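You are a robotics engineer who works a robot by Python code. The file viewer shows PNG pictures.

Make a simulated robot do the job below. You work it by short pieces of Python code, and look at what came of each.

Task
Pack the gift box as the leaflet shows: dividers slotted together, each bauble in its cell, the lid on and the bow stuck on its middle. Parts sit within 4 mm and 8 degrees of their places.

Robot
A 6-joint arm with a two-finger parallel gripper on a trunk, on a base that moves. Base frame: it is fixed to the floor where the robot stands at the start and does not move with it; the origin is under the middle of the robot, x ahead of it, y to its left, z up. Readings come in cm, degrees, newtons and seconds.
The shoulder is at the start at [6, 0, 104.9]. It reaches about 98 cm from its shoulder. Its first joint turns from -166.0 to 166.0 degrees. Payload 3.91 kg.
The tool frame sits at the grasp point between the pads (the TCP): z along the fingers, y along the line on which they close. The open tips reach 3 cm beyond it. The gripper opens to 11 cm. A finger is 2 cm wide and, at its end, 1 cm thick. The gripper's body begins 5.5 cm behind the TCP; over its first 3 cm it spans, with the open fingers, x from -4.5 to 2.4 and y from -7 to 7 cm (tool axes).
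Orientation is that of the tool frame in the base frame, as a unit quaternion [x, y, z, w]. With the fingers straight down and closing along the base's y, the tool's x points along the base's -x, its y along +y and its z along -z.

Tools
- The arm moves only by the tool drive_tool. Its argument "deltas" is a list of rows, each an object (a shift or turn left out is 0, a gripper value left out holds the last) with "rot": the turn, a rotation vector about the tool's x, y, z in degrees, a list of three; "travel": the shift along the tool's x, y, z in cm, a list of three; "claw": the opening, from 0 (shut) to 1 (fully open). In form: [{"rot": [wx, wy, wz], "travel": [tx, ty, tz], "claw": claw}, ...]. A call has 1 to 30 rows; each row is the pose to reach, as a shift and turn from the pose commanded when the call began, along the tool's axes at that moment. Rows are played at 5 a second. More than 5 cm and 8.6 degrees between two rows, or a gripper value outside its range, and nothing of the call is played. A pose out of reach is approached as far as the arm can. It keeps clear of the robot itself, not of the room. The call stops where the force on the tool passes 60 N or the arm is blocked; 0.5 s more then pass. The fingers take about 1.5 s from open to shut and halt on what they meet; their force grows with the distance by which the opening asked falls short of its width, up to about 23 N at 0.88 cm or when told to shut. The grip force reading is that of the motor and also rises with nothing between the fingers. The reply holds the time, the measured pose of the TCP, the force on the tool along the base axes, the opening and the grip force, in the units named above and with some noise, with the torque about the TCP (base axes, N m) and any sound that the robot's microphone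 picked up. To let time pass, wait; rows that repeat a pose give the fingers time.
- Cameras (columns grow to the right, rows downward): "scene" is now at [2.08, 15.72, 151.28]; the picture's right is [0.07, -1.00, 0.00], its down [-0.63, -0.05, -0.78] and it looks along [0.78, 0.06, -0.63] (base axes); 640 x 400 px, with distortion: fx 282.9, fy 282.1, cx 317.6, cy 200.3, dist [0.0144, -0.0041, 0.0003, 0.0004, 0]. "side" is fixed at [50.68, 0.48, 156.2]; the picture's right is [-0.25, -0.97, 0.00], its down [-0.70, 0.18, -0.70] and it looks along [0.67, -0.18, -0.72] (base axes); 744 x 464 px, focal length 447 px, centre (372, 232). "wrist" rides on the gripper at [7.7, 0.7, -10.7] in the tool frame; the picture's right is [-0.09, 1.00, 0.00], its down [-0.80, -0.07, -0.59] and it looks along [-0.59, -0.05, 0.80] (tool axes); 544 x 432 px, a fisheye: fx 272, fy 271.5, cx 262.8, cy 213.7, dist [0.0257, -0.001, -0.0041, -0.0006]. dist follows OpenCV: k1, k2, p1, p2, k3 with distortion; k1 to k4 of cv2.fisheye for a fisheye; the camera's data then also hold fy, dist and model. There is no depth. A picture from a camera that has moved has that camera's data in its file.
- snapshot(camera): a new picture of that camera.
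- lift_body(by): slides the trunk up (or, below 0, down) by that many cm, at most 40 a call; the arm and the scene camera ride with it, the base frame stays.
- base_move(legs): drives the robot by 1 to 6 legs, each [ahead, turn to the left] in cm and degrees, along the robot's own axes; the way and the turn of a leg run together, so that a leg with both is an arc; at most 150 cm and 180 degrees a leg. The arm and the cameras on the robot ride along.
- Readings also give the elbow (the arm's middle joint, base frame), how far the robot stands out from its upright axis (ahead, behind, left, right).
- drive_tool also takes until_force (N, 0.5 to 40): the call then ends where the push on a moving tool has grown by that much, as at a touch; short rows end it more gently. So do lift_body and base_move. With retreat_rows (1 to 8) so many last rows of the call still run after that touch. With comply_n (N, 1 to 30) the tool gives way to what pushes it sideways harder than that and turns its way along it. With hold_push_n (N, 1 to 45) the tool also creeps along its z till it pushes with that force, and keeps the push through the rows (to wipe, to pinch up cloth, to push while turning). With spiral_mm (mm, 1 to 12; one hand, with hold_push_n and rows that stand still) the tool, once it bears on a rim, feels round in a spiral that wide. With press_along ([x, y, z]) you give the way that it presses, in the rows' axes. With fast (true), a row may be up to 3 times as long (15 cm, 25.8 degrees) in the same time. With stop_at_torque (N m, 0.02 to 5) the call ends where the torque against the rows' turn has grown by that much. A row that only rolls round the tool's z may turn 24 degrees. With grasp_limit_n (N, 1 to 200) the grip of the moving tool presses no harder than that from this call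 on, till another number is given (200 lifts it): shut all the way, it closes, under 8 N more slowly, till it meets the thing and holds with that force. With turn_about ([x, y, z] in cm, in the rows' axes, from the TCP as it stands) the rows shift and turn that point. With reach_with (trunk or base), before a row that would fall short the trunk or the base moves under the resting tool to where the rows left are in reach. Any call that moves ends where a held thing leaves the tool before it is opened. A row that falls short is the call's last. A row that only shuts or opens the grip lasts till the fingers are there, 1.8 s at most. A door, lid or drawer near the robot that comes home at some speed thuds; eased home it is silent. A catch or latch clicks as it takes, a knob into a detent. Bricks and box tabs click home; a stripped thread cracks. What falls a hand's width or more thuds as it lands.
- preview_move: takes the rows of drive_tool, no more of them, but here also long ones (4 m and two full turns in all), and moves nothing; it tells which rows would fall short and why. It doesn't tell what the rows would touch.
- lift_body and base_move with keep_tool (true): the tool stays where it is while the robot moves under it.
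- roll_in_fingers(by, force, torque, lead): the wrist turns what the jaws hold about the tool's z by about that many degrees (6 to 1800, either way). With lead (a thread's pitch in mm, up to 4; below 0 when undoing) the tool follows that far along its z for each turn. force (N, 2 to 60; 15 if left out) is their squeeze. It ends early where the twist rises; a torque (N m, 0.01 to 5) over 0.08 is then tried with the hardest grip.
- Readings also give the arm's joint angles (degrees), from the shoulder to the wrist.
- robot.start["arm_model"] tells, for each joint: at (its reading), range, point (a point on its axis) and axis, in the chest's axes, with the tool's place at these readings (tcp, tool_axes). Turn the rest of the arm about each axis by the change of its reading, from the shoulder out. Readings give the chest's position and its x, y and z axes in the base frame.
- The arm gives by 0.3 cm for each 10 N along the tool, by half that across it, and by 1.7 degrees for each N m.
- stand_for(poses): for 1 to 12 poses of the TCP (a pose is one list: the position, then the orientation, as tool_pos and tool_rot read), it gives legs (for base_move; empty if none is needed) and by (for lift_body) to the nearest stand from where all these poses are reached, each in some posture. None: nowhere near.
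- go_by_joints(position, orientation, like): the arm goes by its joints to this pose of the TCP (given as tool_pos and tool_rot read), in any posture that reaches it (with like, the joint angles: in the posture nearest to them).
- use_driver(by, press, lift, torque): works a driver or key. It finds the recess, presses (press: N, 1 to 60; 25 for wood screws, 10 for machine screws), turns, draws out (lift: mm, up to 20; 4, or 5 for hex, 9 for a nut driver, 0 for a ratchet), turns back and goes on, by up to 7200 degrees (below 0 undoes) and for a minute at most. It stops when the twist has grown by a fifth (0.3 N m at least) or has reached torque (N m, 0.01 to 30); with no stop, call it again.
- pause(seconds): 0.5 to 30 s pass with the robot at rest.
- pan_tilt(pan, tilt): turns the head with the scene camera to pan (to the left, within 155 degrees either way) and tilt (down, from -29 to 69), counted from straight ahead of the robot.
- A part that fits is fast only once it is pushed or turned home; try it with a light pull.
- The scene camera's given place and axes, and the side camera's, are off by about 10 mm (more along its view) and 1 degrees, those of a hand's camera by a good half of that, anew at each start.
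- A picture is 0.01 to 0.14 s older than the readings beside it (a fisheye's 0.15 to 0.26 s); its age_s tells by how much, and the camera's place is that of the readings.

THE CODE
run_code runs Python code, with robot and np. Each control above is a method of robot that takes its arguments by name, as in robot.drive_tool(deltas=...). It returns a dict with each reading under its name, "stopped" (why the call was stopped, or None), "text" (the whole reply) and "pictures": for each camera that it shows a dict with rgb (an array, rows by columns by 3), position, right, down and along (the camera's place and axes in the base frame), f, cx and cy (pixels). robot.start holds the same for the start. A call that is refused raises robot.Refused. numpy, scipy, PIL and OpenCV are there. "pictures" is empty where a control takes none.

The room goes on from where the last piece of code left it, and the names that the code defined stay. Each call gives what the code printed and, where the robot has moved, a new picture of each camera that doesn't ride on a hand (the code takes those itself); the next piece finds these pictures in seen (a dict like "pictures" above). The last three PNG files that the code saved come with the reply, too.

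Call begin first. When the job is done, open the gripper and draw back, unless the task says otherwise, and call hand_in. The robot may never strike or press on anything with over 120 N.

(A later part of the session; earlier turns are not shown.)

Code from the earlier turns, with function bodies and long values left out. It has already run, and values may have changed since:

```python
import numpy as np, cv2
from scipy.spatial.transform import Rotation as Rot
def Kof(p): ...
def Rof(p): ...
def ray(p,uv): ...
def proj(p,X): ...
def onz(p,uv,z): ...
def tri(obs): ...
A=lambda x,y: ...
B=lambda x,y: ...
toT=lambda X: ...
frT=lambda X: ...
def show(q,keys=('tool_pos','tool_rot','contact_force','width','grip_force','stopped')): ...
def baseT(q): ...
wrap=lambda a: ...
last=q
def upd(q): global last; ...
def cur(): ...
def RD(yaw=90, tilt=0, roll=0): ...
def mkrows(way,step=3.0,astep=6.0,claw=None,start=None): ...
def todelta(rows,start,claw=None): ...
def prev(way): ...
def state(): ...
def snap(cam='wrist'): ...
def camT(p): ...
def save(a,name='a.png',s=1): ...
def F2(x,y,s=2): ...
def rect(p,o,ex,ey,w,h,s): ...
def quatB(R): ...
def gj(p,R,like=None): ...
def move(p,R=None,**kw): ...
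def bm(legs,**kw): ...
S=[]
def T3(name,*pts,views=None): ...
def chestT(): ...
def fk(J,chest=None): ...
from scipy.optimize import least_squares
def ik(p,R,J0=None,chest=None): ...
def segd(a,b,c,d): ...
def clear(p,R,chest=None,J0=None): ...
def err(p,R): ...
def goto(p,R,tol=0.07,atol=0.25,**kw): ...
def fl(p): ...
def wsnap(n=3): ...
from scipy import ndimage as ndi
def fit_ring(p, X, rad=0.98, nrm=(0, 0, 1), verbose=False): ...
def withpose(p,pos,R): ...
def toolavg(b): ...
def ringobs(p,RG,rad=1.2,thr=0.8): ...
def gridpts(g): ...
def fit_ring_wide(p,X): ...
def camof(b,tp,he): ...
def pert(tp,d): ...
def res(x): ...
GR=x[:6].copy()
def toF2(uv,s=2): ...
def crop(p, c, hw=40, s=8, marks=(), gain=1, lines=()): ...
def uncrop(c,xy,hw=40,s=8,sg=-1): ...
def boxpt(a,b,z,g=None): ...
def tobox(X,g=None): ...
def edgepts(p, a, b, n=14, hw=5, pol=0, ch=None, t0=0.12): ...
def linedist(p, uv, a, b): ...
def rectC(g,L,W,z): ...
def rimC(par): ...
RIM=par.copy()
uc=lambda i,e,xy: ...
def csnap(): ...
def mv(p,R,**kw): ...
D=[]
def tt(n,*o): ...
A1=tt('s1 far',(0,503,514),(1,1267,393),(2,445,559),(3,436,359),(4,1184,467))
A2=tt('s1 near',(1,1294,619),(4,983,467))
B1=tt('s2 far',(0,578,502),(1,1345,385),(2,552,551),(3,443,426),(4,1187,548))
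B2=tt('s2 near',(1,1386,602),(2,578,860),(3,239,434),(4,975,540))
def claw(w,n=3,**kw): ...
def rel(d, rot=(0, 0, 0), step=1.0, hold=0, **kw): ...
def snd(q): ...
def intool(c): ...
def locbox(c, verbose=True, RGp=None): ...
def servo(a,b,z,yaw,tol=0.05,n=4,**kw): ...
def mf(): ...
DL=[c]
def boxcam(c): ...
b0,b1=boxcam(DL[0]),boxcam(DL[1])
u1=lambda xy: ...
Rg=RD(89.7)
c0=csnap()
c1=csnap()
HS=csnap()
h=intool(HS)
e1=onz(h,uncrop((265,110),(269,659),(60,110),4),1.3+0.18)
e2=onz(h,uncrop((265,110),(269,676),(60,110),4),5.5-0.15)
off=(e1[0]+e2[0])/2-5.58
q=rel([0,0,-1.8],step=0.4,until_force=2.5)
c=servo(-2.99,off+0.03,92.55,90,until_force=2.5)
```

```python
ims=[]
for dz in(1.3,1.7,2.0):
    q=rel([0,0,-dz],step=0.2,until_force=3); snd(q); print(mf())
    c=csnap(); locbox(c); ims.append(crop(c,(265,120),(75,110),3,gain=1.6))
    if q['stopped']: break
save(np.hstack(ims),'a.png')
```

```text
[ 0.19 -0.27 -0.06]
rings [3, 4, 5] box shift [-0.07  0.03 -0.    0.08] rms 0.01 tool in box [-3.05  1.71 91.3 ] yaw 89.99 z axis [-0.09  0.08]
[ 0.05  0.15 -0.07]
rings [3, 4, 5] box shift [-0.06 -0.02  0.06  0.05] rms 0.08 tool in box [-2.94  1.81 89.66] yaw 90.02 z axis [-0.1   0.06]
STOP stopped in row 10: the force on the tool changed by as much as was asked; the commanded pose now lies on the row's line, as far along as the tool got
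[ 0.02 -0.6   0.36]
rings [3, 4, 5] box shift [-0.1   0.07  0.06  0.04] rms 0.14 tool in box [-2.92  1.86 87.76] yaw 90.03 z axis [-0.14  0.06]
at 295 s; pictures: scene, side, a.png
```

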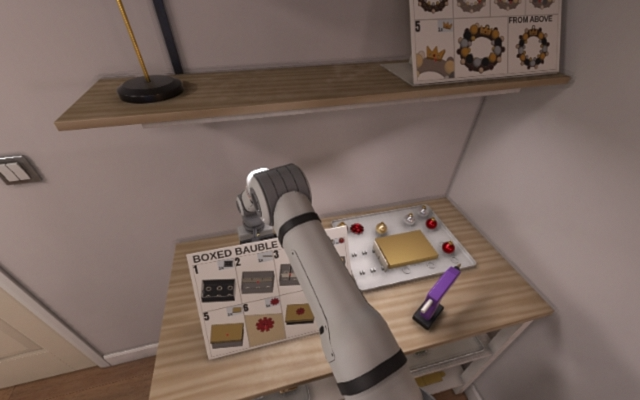

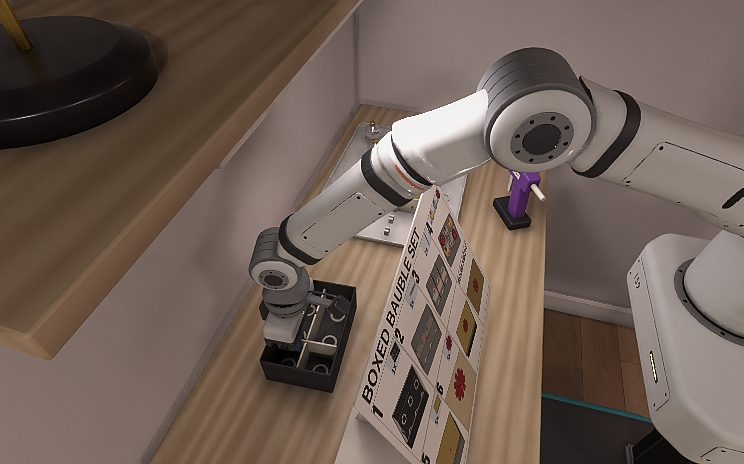

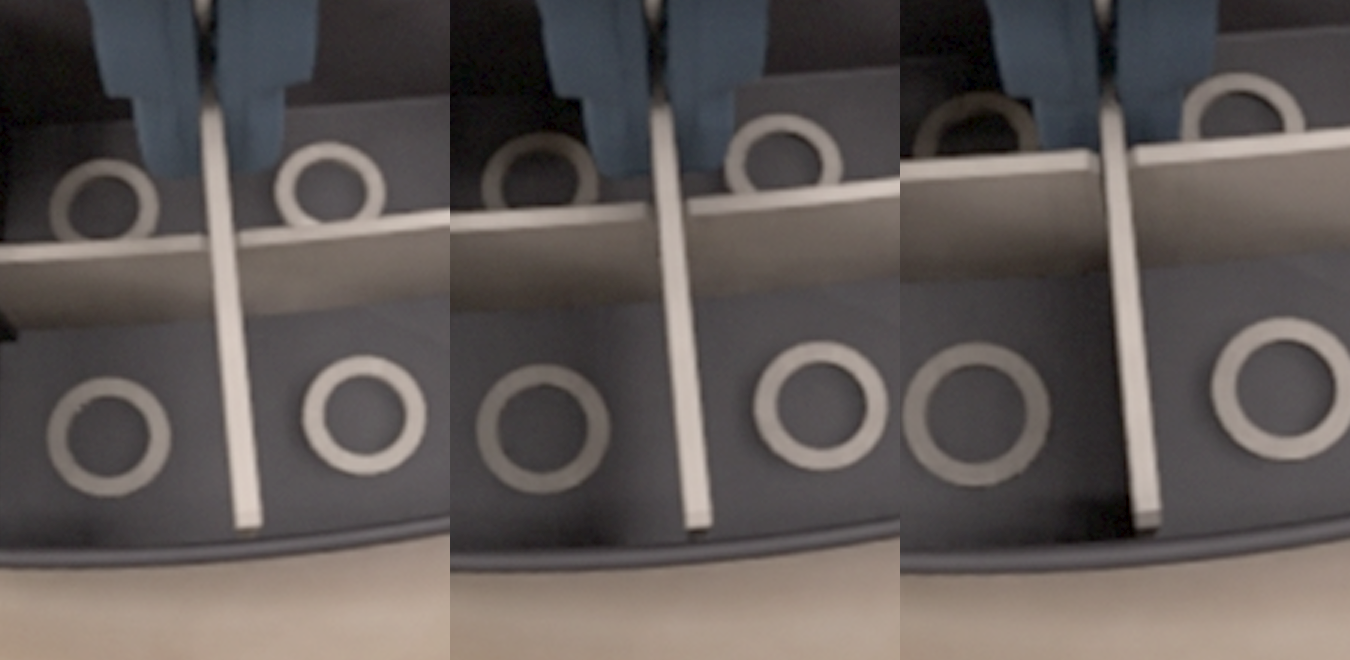

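```python
q=rel([0,0,-0.25],step=0.08,hold=3); snd(q); print(mf())
q=rel([0,0,0.22],step=0.1)
q=claw(1.5); snd(q)
rel([0,0,8],step=1.5)
c=csnap(); locbox(c); save(crop(c,(265,120),(150,110),4,gain=1.6),'b.png')
mv([40,43,99],RD(90)); mv([71.9,36,97],RD(90),via=[([68,42,99],RD(90))])
Rg=RD(89.7); mv([71.92,31.67,91],Rg,via=[([71.9,32,94],Rg)]); state()
c=csnap(); print(c['tool'][0]); 
save(crop(c,(265,100),(90,100),5,gain=1.3,lines=[(B1,B2)]),'a.png')
```

```text
[-1.31 -0.67  4.16]
rings [3, 4, 5] box shift [-0.06  0.    0.06  0.08] rms 0.1 tool in box [-3.12  1.74 95.72] yaw 90.09 z axis [-0.03  0.06]
T [71.89 31.89 90.89] z [ 0. -0. -1.] y [-1.  0. -0.] F [-0.26 -0.96 -0.8 ] w 1.53 0.1 J [26.0, 53.8, 0.0, 88.6, -0.1, 37.5, -24.6] elb [ 61.05   8.69 138.76]
[71.86 31.83 90.88]
at 309 s; pictures: scene, side, b.png, a.png
```

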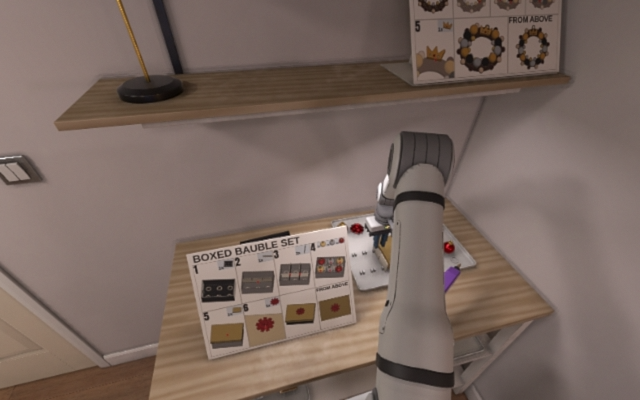

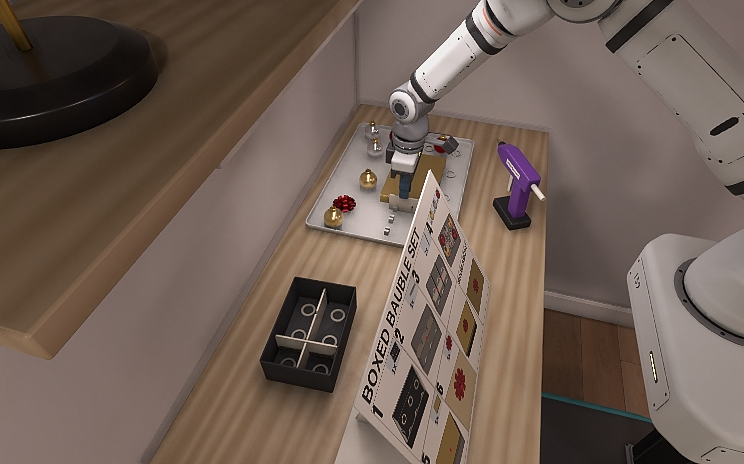

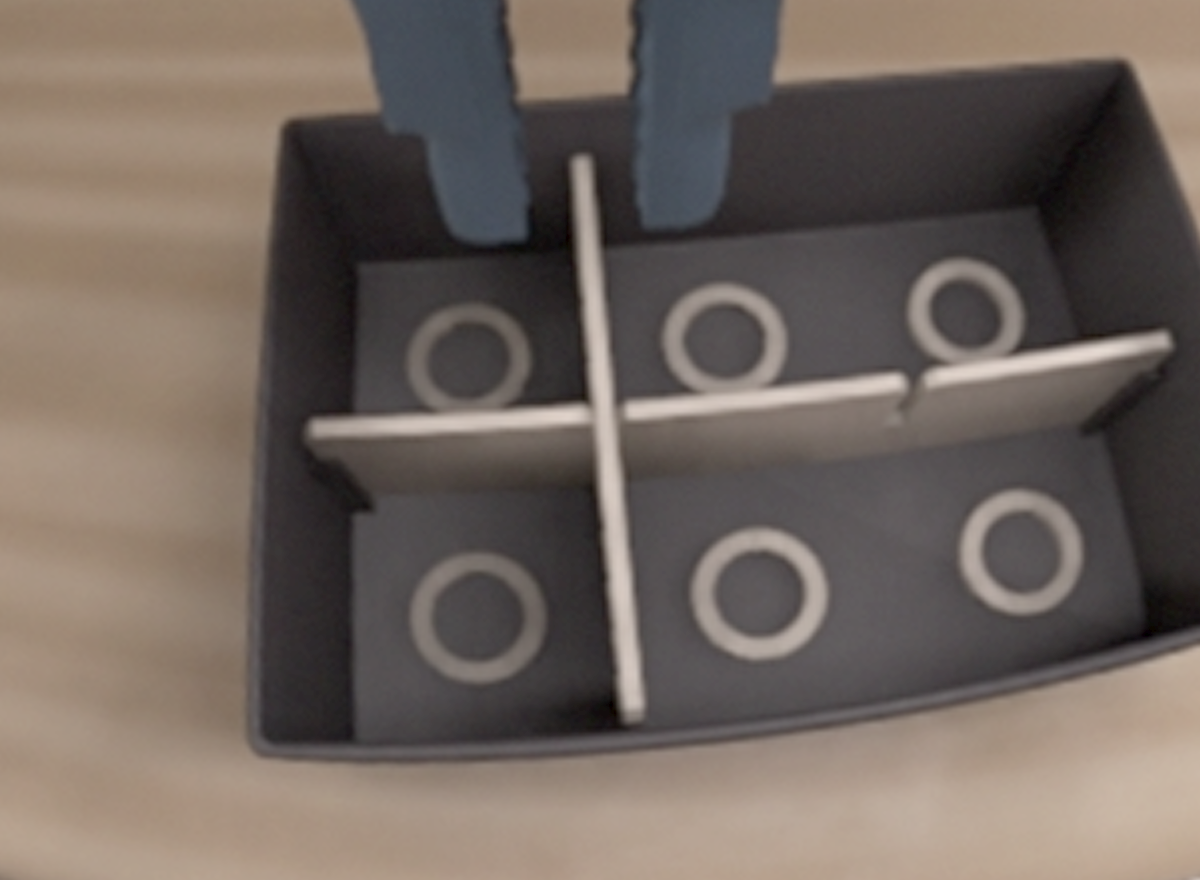

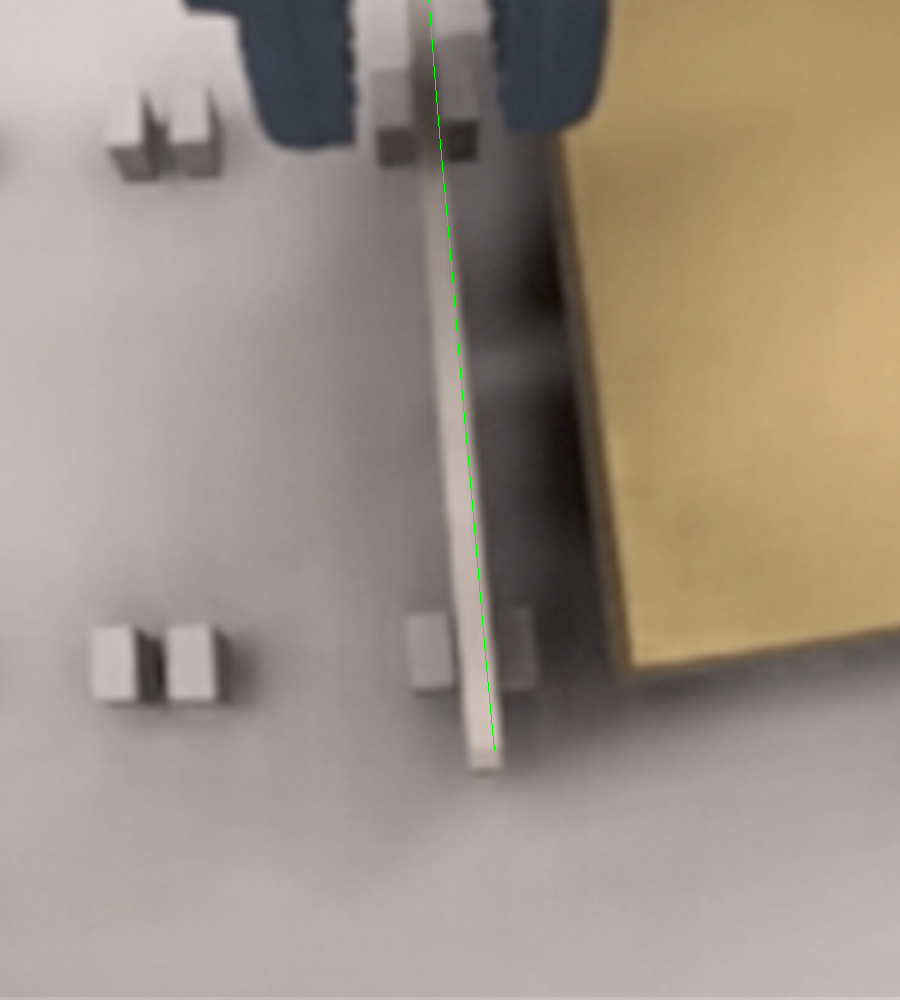

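```python
rel([0,-0.18,-2.9],until_force=4); 
c0=csnap(); print(c0['tool'][0])
q=claw(0,n=4); state(); snd(q)
c1=csnap(); print(c1['tool'][0])
q=rel([0,0,2.5],step=0.4,until_force=8); snd(q)
q=rel([0,0,5]); state()
HS=csnap()
save(np.hstack([crop(c,(265,110),(60,110),4,gain=1.3) for c in(c0,c1,HS)]),'a.png')
mv([68,42,98],RD(90)); mv(boxpt(2.95,1.8,95),RD(90+GR[3]),via=[(boxpt(4,1.8,98),RD(90+GR[3]))]); state()
c=csnap(); locbox(c); save(crop(c,(265,120),(150,110),4,gain=1.6),'b.png')
```

```text
[71.93 31.65 87.99]
T [71.94 31.7  88.  ] z [ 0. -0. -1.] y [-1.  0. -0.] F [-0.3   0.52 -0.1 ] w 0.19 23.5 J [26.1, 57.0, 0.0, 88.0, -0.1, 35.0, -24.7] elb [ 61.44   9.44 136.56]
[71.93 31.66 87.95]
T [71.75 31.57 95.41] z [ 0.   -0.01 -1.  ] y [-1.  0. -0.] F [ 0.33  0.42 -0.2 ] w 0.19 23.1 J [25.9, 49.1, 0.0, 89.7, -0.3, 41.5, -24.5] elb [ 60.21   7.12 141.12]
T [36.66 42.24 95.17] z [ 0.01 -0.   -1.  ] y [-1.   -0.07 -0.01] F [ 0.19 -0.12 -1.  ] w 0.19 23.1 J [-7.7, 56.1, 0.0, 74.8, -0.4, 49.5, 5.1] elb [ 41.09  12.17 137.2 ]
rings [3, 4, 5] box shift [-0.06 -0.03  0.11 -0.01] rms 0.22 tool in box [ 2.92  1.87 94.98] yaw 90.0 z axis [ 0.44 -0.43]
at 322 s; pictures: scene, side, a.png, b.png
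```

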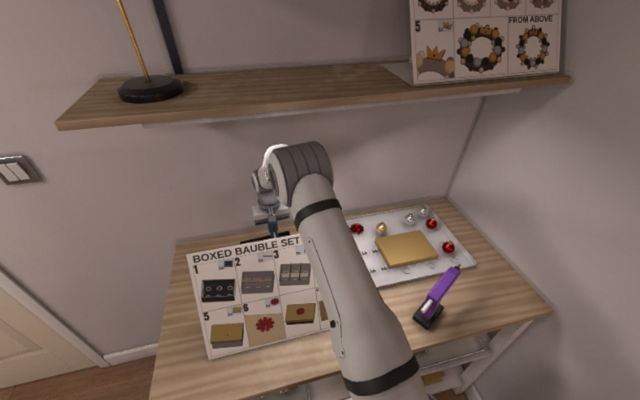

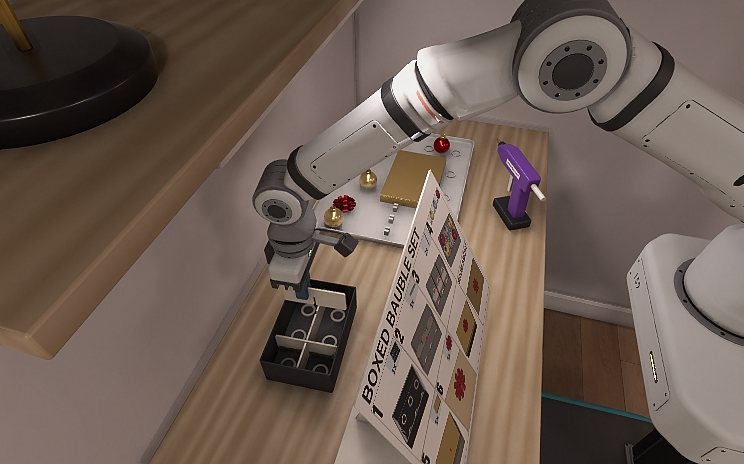

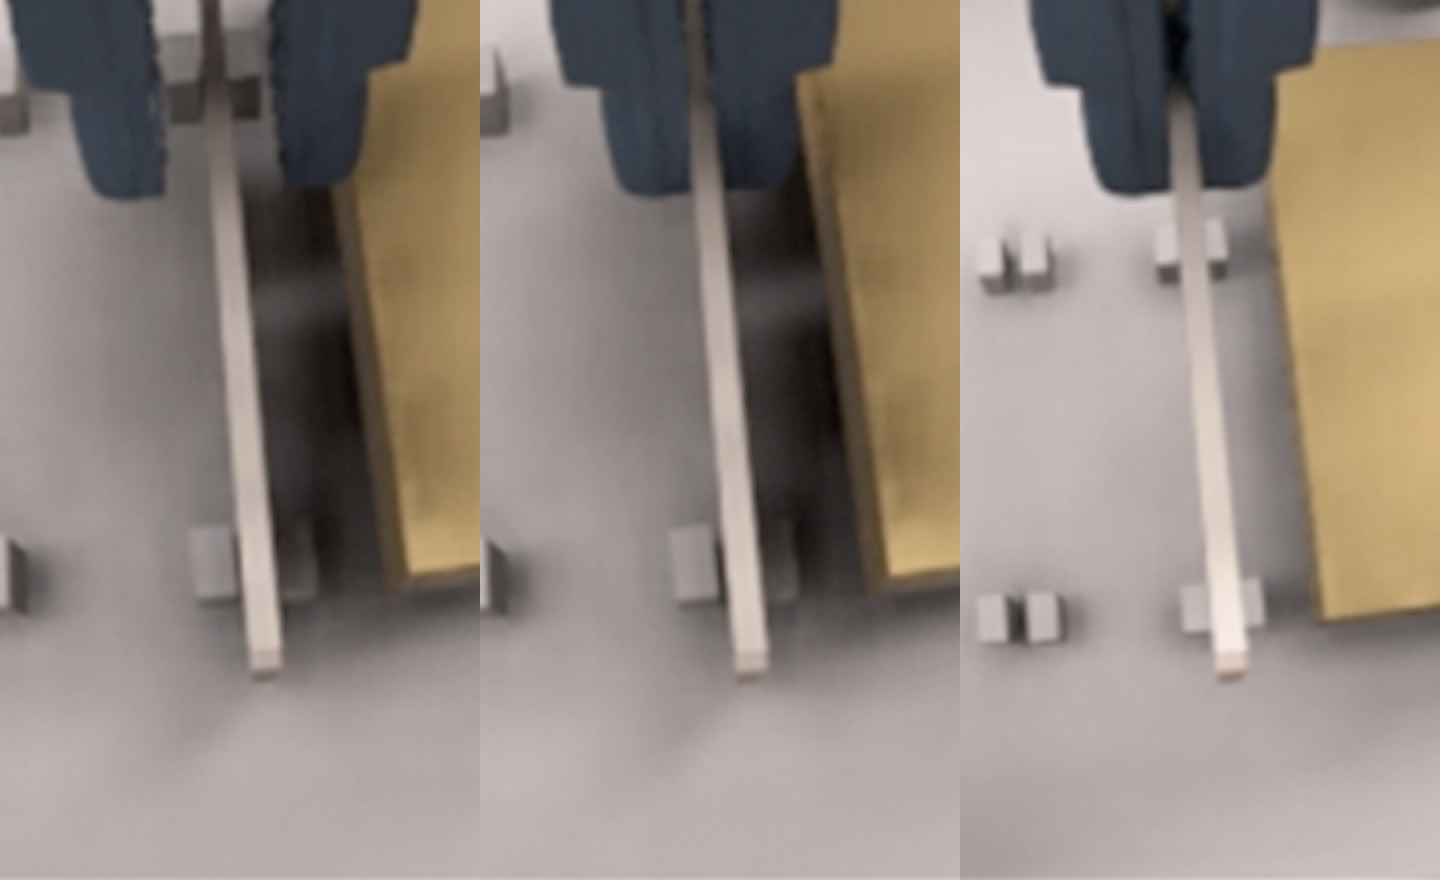

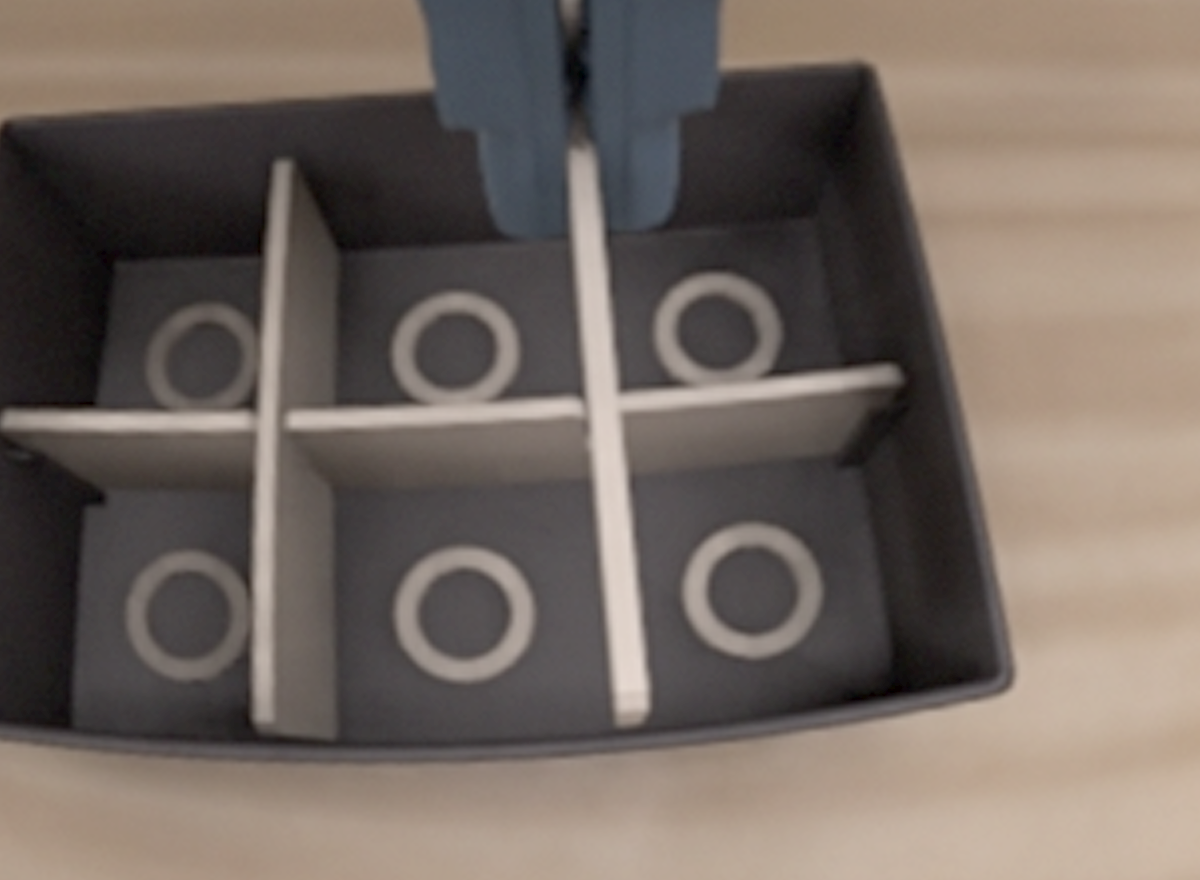

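```python
def ringedges(c,X,n=24):
    g=c['rgb'].astype(np.float32).mean(2); out=[]
    rs=np.arange(0.55,1.85,0.025)
    for a in np.arange(n)*2*np.pi/n:
        P=X+rs[:,None]*np.array([np.cos(a),np.sin(a),0]);uv=proj(c,P)
        if uv[:,1].min()<3 or uv[:,1].max()>270 or uv[:,0].min()<3 or uv[:,0].max()>540: continue
        pr=ndi.map_coordinates(g,[uv[:,1],uv[:,0]],order=1);gr=ndi.gaussian_filter1d(pr,1.5,order=1,mode='nearest')
        i,j=gr.argmax(),gr.argmin()
        if 0.3<rs[j]-rs[i]<0.6 and gr[i]>2 and gr[j]<-2 and 0.6<-gr[i]/gr[j]<1.6:
            out.append(proj(c,X+(rs[i]+rs[j])/2*np.array([np.cos(a),np.sin(a),0])))
    return out
RR=1.2
def locbox(c,verbose=True,rings=range(6),g0=None):
    g=(GR if g0 is None else g0).copy()
    for hw in(6,3):
        G=gridpts(g);RE=[]
        for k in rings:
            e=ringedges(c,G[k])
            if len(e)>=8: RE.append((k,np.array(e)))
        rc=lambda g:rectC(g,RIM[3],RIM[4],g[2]+RIM[5]-GR[2])
        C=rc(g);E=[]
        for k in range(4):
            e=[u for u,s_ in edgepts(c,C[k],C[(k+1)%4],n=20,hw=hw,t0=0.06) if s_>14 and u[1]<255]
            if len(e)>3: E.append((k,np.array(e)))
        def f(d):
            g=GR.copy();g[:4]+=d;G=gridpts(g);C=rc(g);r=[[d[2]/0.06,d[3]/10]]
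            for k,e in RE: r.append((np.linalg.norm(onz(c,e,g[2])-G[k],axis=1)-RR)*13/0.4)
            for k,e in E: r.append(linedist(c,e,C[k],C[(k+1)%4])/0.3)
            return np.concatenate(r)
        s=least_squares(f,g[:4]-GR[:4],loss='cauchy');g=GR.copy();g[:4]+=s.x
    tb=tobox(c['tool'][0],g); tb[2]-=s.x[2]
    Rc=c['tool'][1]; yaw=np.degrees(np.arctan2(Rc[1,1],Rc[0,1]))-90-g[3]
    if verbose: print('rings',[(k,len(e)) for k,e in RE],'rim',[(k,len(e)) for k,e in E],'shift',s.x,'med',round(np.median(abs(s.fun)),2),'tool in box',tb,'yaw',round(wrap(yaw),2),'z axis',(Rc[:,2]*57.3)[:2])
    return g,tb,wrap(yaw)
for cc in DL+[c]: locbox(cc); locbox(cc,rings=[])
h=intool(HS)
e1=onz(h,uncrop((265,110),(271,671),(60,110),4),1.3+0.18);e2=onz(h,uncrop((265,110),(271,683),(60,110),4),5.5-0.15);print(e1,e2)
off=(e1[0]+e2[0])/2-5.58;print(off)
```

```text
rings [(1, 24), (2, 24), (3, 9), (4, 24), (5, 24)] rim [(0, 20), (1, 20), (2, 20), (3, 4)] shift [-0.14 -0.02  0.05  0.02] med 0.31 tool in box [-0.02  0.05 94.89] yaw -179.73 z axis [ 0.16 -0.08]
rings [] rim [(0, 20), (1, 20), (2, 20), (3, 4)] shift [-0.14 -0.02  0.05  0.01] med 0.22 tool in box [-0.01  0.05 94.89] yaw -179.72 z axis [ 0.16 -0.08]
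rings [(0, 24), (1, 24), (2, 24), (3, 24), (4, 24), (5, 24)] rim [(0, 4), (1, 20), (2, 20), (3, 10)] shift [-0.01 -0.05  0.1   0.17] med 0.28 tool in box [-0.05  5.02 95.95] yaw 89.95 z axis [-0.26  0.07]
rings [] rim [(0, 4), (1, 20), (2, 20), (3, 10)] shift [-0.01 -0.05  0.1   0.18] med 0.25 tool in box [-0.04  5.01 95.96] yaw 89.94 z axis [-0.26  0.07]
rings [(0, 13), (1, 18), (2, 20), (3, 18), (4, 24), (5, 24)] rim [(0, 16), (1, 20), (2, 13), (3, 20)] shift [-0.06 -0.   -0.02 -0.04] med 0.37 tool in box [ 2.91  1.84 95.11] yaw 90.02 z axis [ 0.44 -0.43]
rings [] rim [(0, 16), (1, 20), (2, 13), (3, 20)] shift [-0.06  0.01 -0.02 -0.02] med 0.15 tool in box [ 2.92  1.83 95.11] yaw 90.01 z axis [ 0.44 -0.43]
[ 7.48 -0.01  1.48] [ 7.47 -0.06  5.35]
1.8924529573328321
at 322 s; pictures: none, as the robot has not moved
```

```python
c=servo(2.93,off+0.03,94.3,90)
q=rel([0,0,-1.8],step=0.4,until_force=2.5)
c=servo(2.93,off+0.03,92.55,90,until_force=2.5)
ims=[]
for dz in(1.3,1.7,2.1):
    q=rel([0,0,-dz],step=0.2,until_force=3); snd(q); print(mf())
    c=csnap(); locbox(c); ims.append(crop(c,(265,120),(75,110),3,gain=1.6))
    if q['stopped']: break
save(np.hstack(ims),'a.png')
```

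```text
rings [(0, 14), (1, 17), (2, 19), (3, 19), (4, 24), (5, 24)] rim [(0, 15), (1, 20), (2, 13), (3, 19)] shift [-0.03  0.    0.06  0.  ] med 0.39 tool in box [ 2.86  1.9  94.27] yaw 90.04 z axis [0.11 0.17]
rings [(0, 19), (1, 20), (2, 19), (3, 20), (4, 24), (5, 24)] rim [(0, 16), (1, 20), (2, 13), (3, 20)] shift [ 0.02 -0.01  0.07 -0.01] med 0.39 tool in box [ 2.92  1.91 92.65] yaw 90.02 z axis [0.1  0.25]
[ 0.   -0.15 -0.02]
rings [(0, 18), (1, 18), (2, 17), (3, 20), (4, 24), (5, 24)] rim [(0, 16), (1, 20), (2, 13), (3, 20)] shift [-0.05 -0.09  0.09  0.03] med 0.39 tool in box [ 3.02  1.89 91.29] yaw 90.03 z axis [0.04 0.23]
[-0.03 -0.06 -0.27]
rings [(0, 20), (1, 18), (2, 18), (3, 18), (4, 24), (5, 24)] rim [(0, 19), (1, 19), (2, 9), (3, 20)] shift [-0.05  0.03  0.04  0.15] med 0.38 tool in box [ 2.96  1.9  89.62] yaw 89.84 z axis [0.11 0.23]
STOP stopped in row 11: the force on the tool changed by as much as was asked; the commanded pose now lies on the row's line, as far along as the tool got
[ 0.01 -0.33  0.62]
rings [(0, 10), (1, 10), (2, 12), (3, 15), (4, 24), (5, 24)] rim [(0, 20), (1, 16), (3, 20)] shift [-0.06 -0.01  0.08  0.19] med 0.41 tool in box [ 3.02  1.87 87.81] yaw 89.82 z axis [0.14 0.01]
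at 342 s; pictures: scene, side, a.png
```

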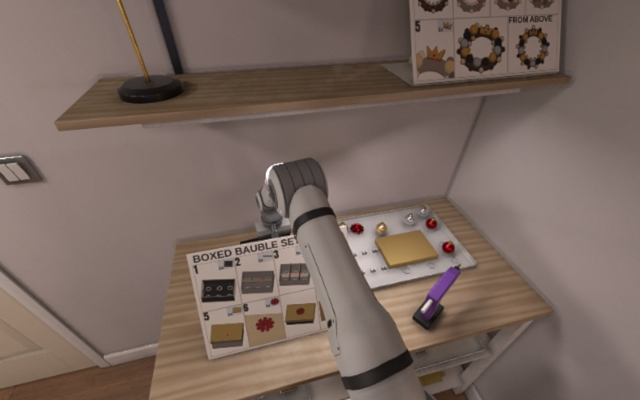

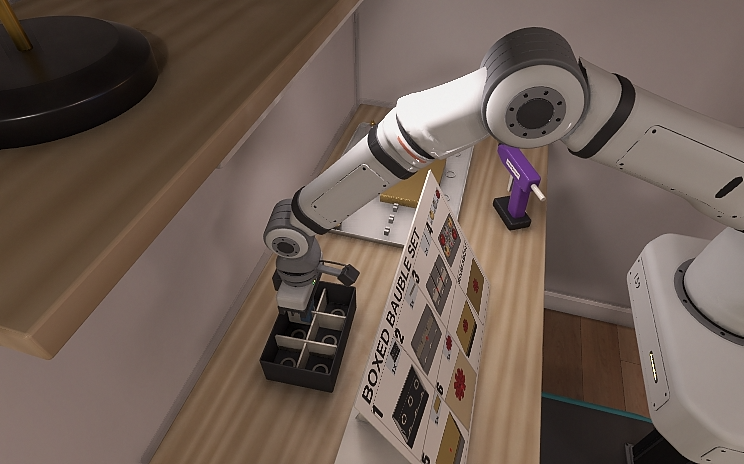

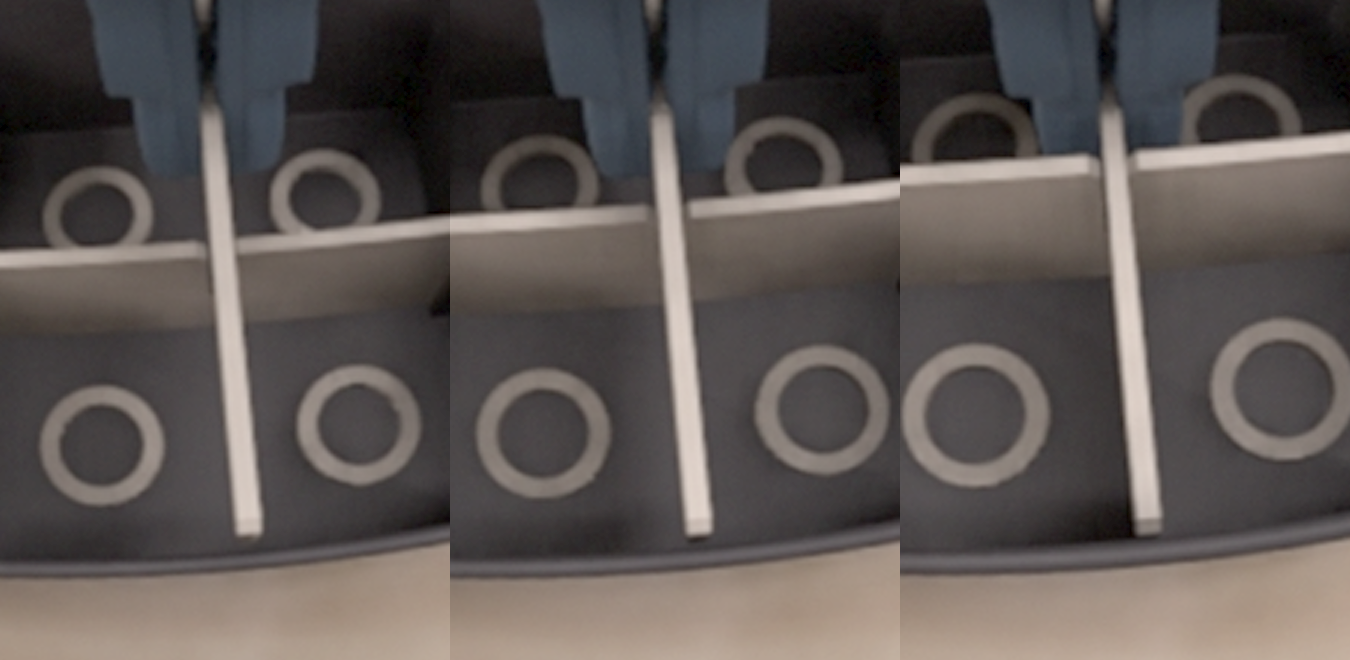

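```python
q=rel([0,0,-0.25],step=0.08,hold=3); snd(q); print(mf())
q=rel([0,0,0.22],step=0.1)
q=claw(1.5); snd(q)
rel([0,0,8],step=1.5); claw(8)
mv(boxpt(0,4,96),RD(90+GR[3]))
c=csnap(); g,_,_=locbox(c); GR[[0,1,3]]=GR[[0,1,3]]+[-0.05,-0.01,0.17]
bc=boxcam(c); save(crop(c,(265,120),(150,110),4,gain=1.6,lines=[(boxpt(-8.55,0,86.65),boxpt(8.55,0,86.65))]+[(boxpt(a,-5.6,86.65),boxpt(a,5.6,86.65)) for a in(-2.95,2.95)]),'b.png')
G1=[]
for p,R in [([63,48,94],RD(90)),([64,46,94],RD(180)),([66,44,93],RD(45))]:
    mv(p,R); G1.append(csnap())
save(np.hstack([crop(c,proj(c,[63.3,46.3,85.5]),45,5,gain=1.3) for c in G1]),'a.png')
```

```text
[ 0.11 -2.39  4.83]
rings [(0, 21), (1, 21), (2, 22), (3, 24), (4, 24), (5, 24)] rim [(0, 20), (1, 20), (2, 15), (3, 15)] shift [-0.03  0.08  0.03  0.16] med 0.38 tool in box [-0.03  3.76 95.96] yaw 89.79 z axis [ 0.09 -0.01]
at 365 s; pictures: scene, side, b.png, a.png
```

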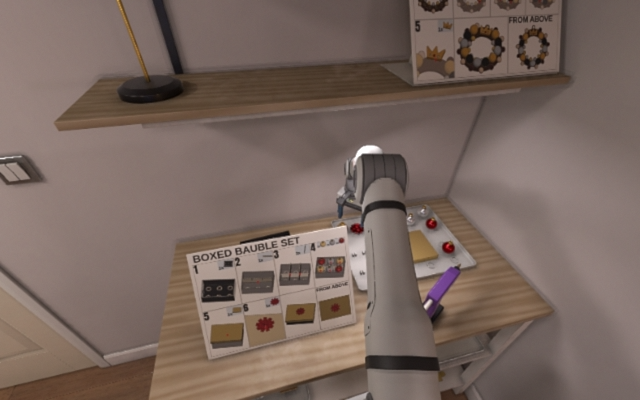

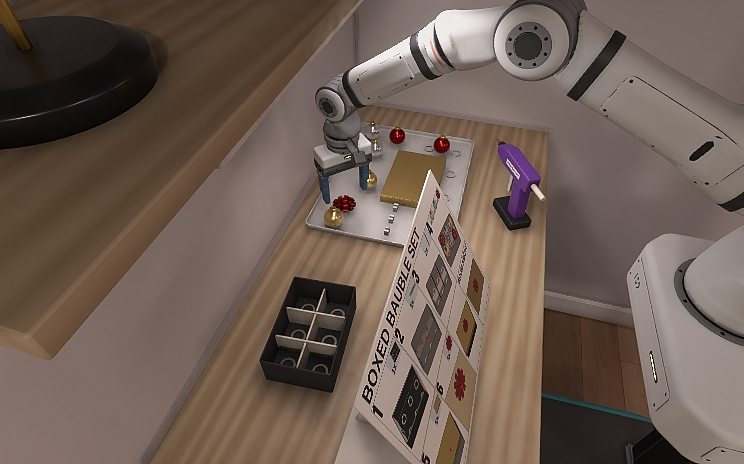

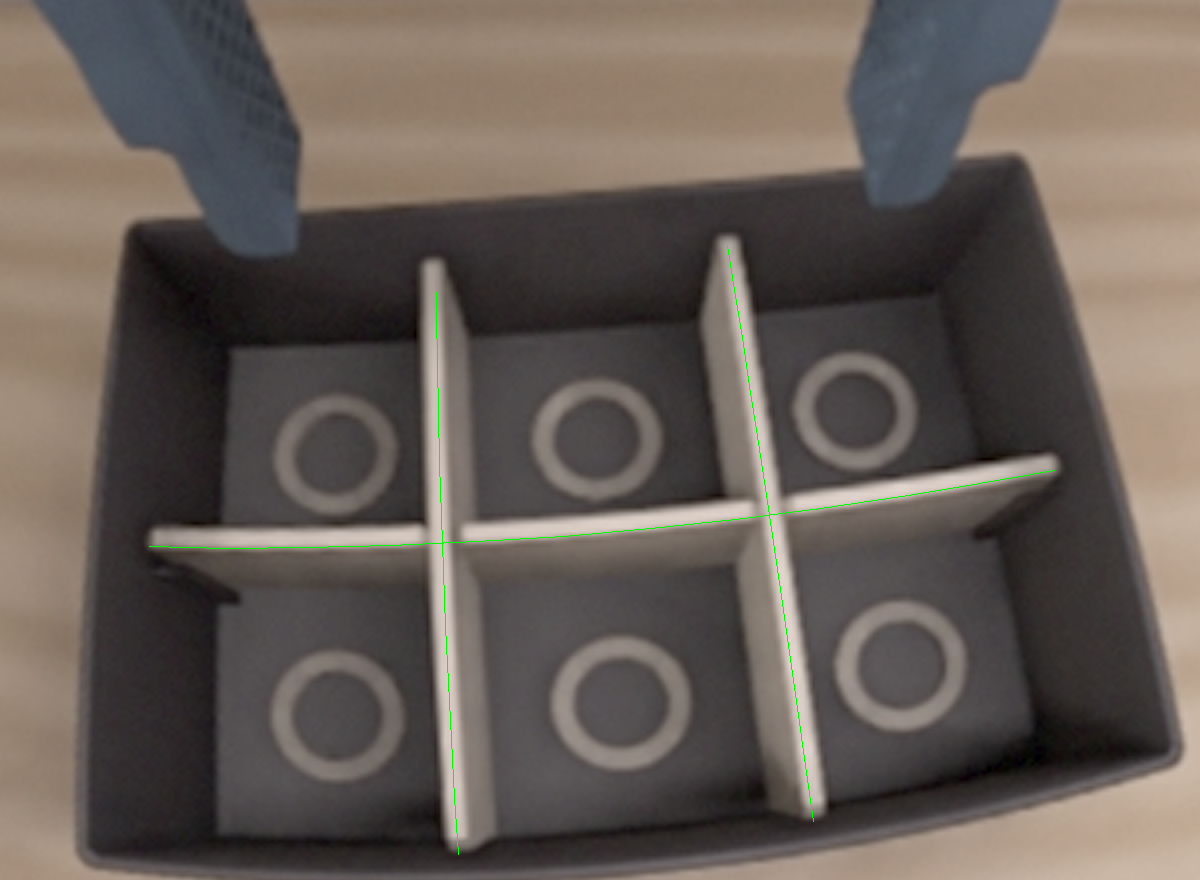

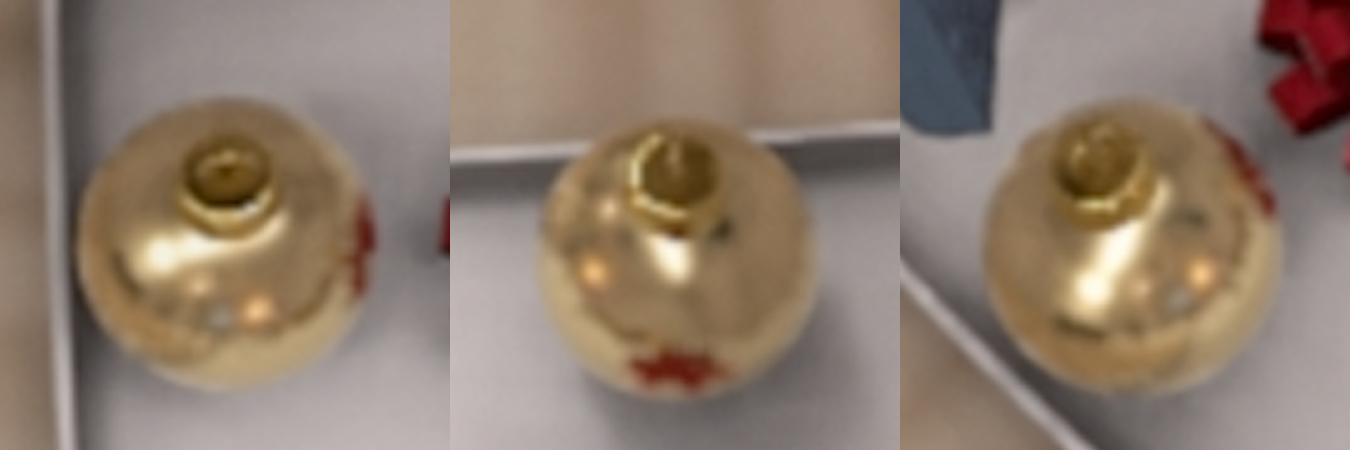

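```python
def sphere_edges(c,X,r,n=48,hw=6):
    d=X-c['position'];L=np.linalg.norm(d);d=d/L;e1=np.cross(d,[0.3,0.2,1]);e1/=np.linalg.norm(e1);e2=np.cross(d,e1);al=np.arcsin(r/L)
    im=c['rgb'].astype(np.float32);out=[]
    ss=np.arange(-hw,hw+.01,.25)/c['f']
    for a in np.arange(n)*2*np.pi/n:
        e=np.cos(a)*e1+np.sin(a)*e2
        P=c['position']+np.cos(al+ss)[:,None]*d+np.sin(al+ss)[:,None]*e;uv=proj(c,P)
        if uv.min()<2 or uv[:,0].max()>541 or uv[:,1].max()>270: continue
        pr=np.stack([ndi.map_coordinates(im[...,k],[uv[:,1],uv[:,0]],order=1) for k in range(3)],1)
        pr=np.c_[pr.mean(1),2*(pr[:,0]-pr[:,2]),2*(pr[:,0]-pr[:,1])]
        gr=np.linalg.norm(ndi.gaussian_filter1d(pr,3,axis=0,order=1,mode='nearest'),axis=1)*4;k=gr.argmax()
        if 0<k<len(ss)-1 and gr[k]>4: out.append(uv[k])
    return np.array(out)
def fit_sphere(cs,X,r=2.2,free_r=False,zfix=None,hws=(9,5,3)):
    x0=np.r_[X,r]
    for hw in hws:
        E=[(c,ray(c,sphere_edges(c,x0[:3],x0[3],hw=hw))) for c in cs]
        def f(x):
            o=[[(x[3]-r)/(1 if free_r else .002)]]
            if zfix is not None: o.append([(x[2]-zfix)/.01])
            for c,dd in E:
                d=x[:3]-c['position'];L=np.linalg.norm(d)
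                o.append((np.arccos(dd@d/L)-np.arcsin(x[3]/L))*272/0.4)
            return np.concatenate(o)
        s=least_squares(f,x0,loss='cauchy');x0=s.x
    return x0,np.median(abs(s.fun))*.4
xs,m=fit_sphere(G1,np.array([63.3,46.3,84.6]),free_r=True);print(xs,m)
def circ(X,r,n=24): return [np.array(X)+r*np.array([np.cos(a),np.sin(a),0]) for a in np.arange(n)*2*np.pi/n]
cs_=[proj(c,[63.3,46.3,85.5]) for c in G1]
X,e=tri([(c,uncrop(k,xy,45,5)) for c,k,xy in zip(G1,cs_,[(226,170),(674-450,175),(1100-900,160)])]);print('cap top',X,e,X-xs[:3])
ims=[]
for c in G1+D[3:5]:
    ims.append(crop(c,proj(c,xs[:3]+[0,0,2.4]),18,12,gain=1.3,marks=list(proj(c,circ(xs[:3]+[0,0,2.6],0.65,12)))))
for c in (D[1],D[2],S[2]): ims.append(crop(c,proj(c,xs[:3]+[0,0,2.4]),18,12,gain=1.3))
save(np.vstack([np.hstack(ims[:3]),np.hstack(ims[4:7])]),'a.png')
```

```text
[63.33 46.37 84.48  2.21] 0.45655331825095735
cap top [63.37 46.36 87.42] [1.0, 1.3, 0.4] [ 0.04 -0.01  2.94]
at 365 s; pictures: a.png
```

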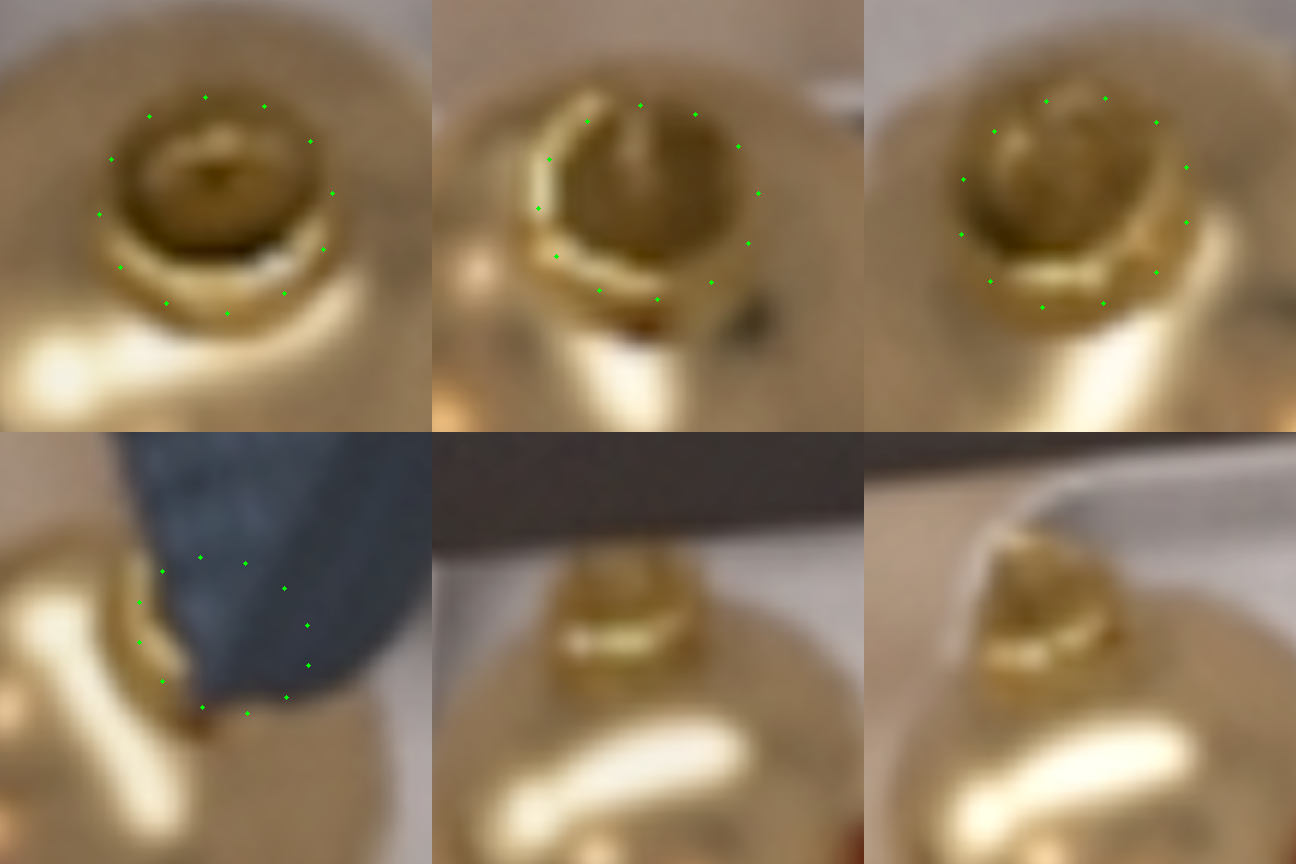

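```python
print('gusset tip',onz(DL[0],F2(351,403),82.3), onz(DL[0],F2(128,412),82.3))
for k,X in enumerate(gridpts(GR)): clear([X[0],X[1],89.8],RD(180))
ZB=84.55
def ball_tool(c,Xw,zfix):
    xs,m=fit_sphere([c],np.array(Xw,float),zfix=zfix,hws=(8,4,3)); p,R=c['tool']; return xs[:3],R.T@(xs[:3]-p),m
def approach(X,yaw):
    R=RD(yaw); X=np.array([X[0],X[1],ZB])
    claw(3.0)
    mv([X[0],X[1],92.0],R,via=[([X[0],X[1],max(94,cur()[0][2])],R)])
    for i in range(3):
        c=csnap(); Xw,Xt,m=ball_tool(c,X,ZB); d=Xw-c['tool'][0]; print('ball',Xw,'tool',Xt,round(m,2)); X=Xw
        if np.hypot(*d[:2])<0.08: break
        rel([d[0],d[1],0])
    q=rel([0,0,ZB+5.3-c['tool'][0][2]],step=0.4,until_force=2.5)
    c=csnap(); Xw,Xt,m=ball_tool(c,X,ZB); print('down',c['tool'][0],'ball',Xw,'tool',Xt,round(m,2))
    return c,Xw
mv([63.3,44,95],RD(180))
c,Xw=approach([63.35,46.37],180)
save(crop(c,(265,150),60,7,gain=1.3),'a.png')
```

```text
gusset tip [22.31 28.46 82.3 ] [22.34 10.69 82.3 ]
[27.76 42.62 89.8 ] J [-15.  64.   0.  68.  -0.  48. -74.] err 0.0 leaf: fore 13.0 hand 17.0 elbow [ 36.  14. 132.] wrist [ 28.  43. 110.]
[33.65 43.04 89.8 ] J [-10.  63.   0.  70.  -0.  47. -79.] err 0.0 leaf: fore 13.5 hand 17.4 elbow [ 39.  14. 133.] wrist [ 34.  43. 110.]
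[39.54 43.46 89.8 ] J [ -5.  62.   0.  72.   0.  46. -84.] err 0.0 leaf: fore 13.9 hand 17.9 elbow [ 43.  14. 133.] wrist [ 40.  43. 110.]
[28.18 36.73 89.8 ] J [-16.  57.   0.  84.  -0.  39. -73.] err 0.0 leaf: fore 10.0 hand 11.1 elbow [ 36.  11. 136.] wrist [ 28.  37. 110.]
[34.07 37.15 89.8 ] J [-11.  56.   0.  86.  -0.  38. -78.] err 0.0 leaf: fore 10.4 hand 11.6 elbow [ 39.  12. 137.] wrist [ 34.  37. 110.]
[39.97 37.57 89.8 ] J [ -5.  55.   0.  87.   0.  37. -84.] err 0.0 leaf: fore 10.8 hand 12.0 elbow [ 43.  12. 137.] wrist [ 40.  38. 110.]
ball [63.33 46.39 84.55] tool [ 0.09 -0.1   7.34] 0.25
ball [63.3  46.34 84.55] tool [-0.03 -0.02  7.31] 0.2
down [63.24 46.28 89.87] ball [63.35 46.31 84.55] tool [ 0.1  -0.03  5.32] 0.32
at 377 s; pictures: scene, side, a.png
```

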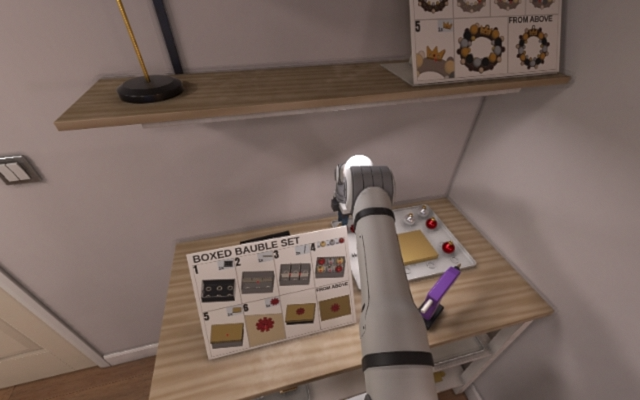

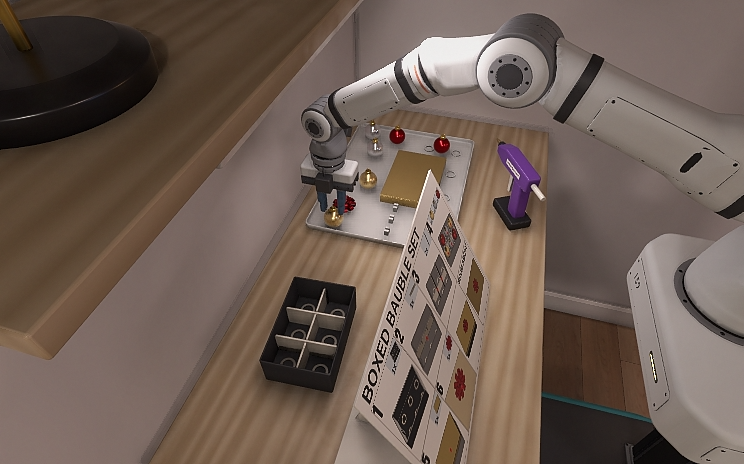

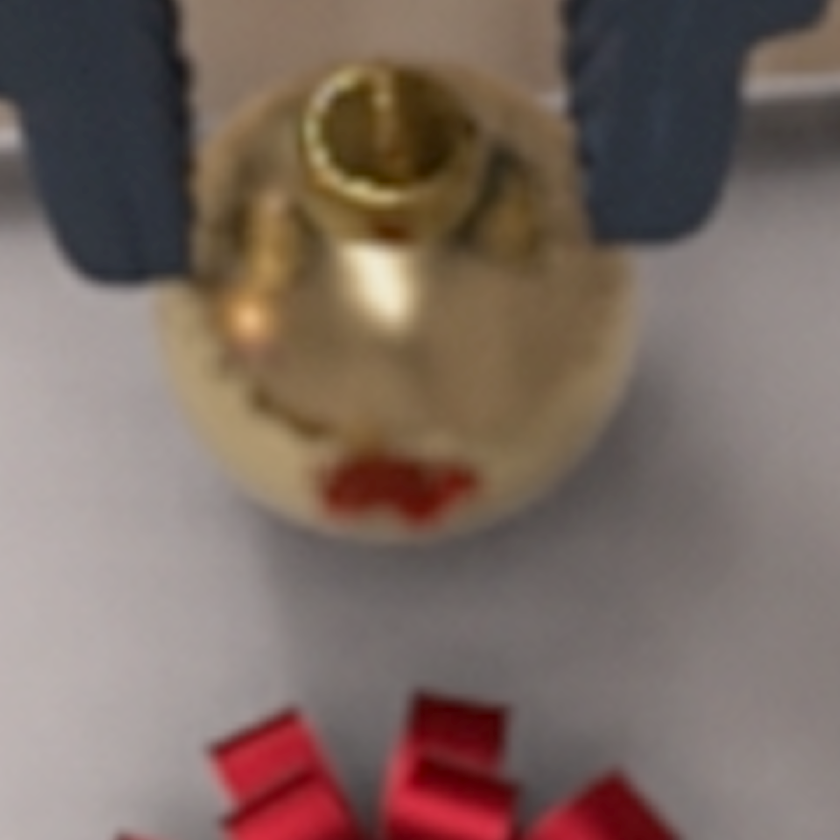

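```python
def held(c,Xt):
    h=intool(c); xs,m=fit_sphere([h],np.array(Xt,float),zfix=Xt[2],hws=(6,4,3)); return xs[:3],m
def grab(N=6):
    q=claw(0,n=8,grasp_limit_n=N); snd(q); print('w',last['width'],last['grip_force'],mf())
    c1=csnap()
    q=rel([0,0,1.5],step=0.3,until_force=4); snd(q)
    q=rel([0,0,3]); c2=csnap(); print('w',last['width'],last['grip_force'])
    return c1,c2
c1,c2=grab()
print(held(c1,[0.1,0,5.32]),held(c2,[0.1,0,5.32]))
save(np.hstack([crop(c,(265,150),60,5,gain=1.3) for c in(c1,c2)]),'a.png')
```

```text
w 1.31 6.1 [0.04 0.11 0.07]
w 1.31 6.5
(array([ 0.12, -0.02,  5.32]), np.float64(0.21655855371742394)) (array([ 0.13, -0.02,  5.32]), np.float64(0.26300593479057954))
at 385 s; pictures: scene, side, a.png
```

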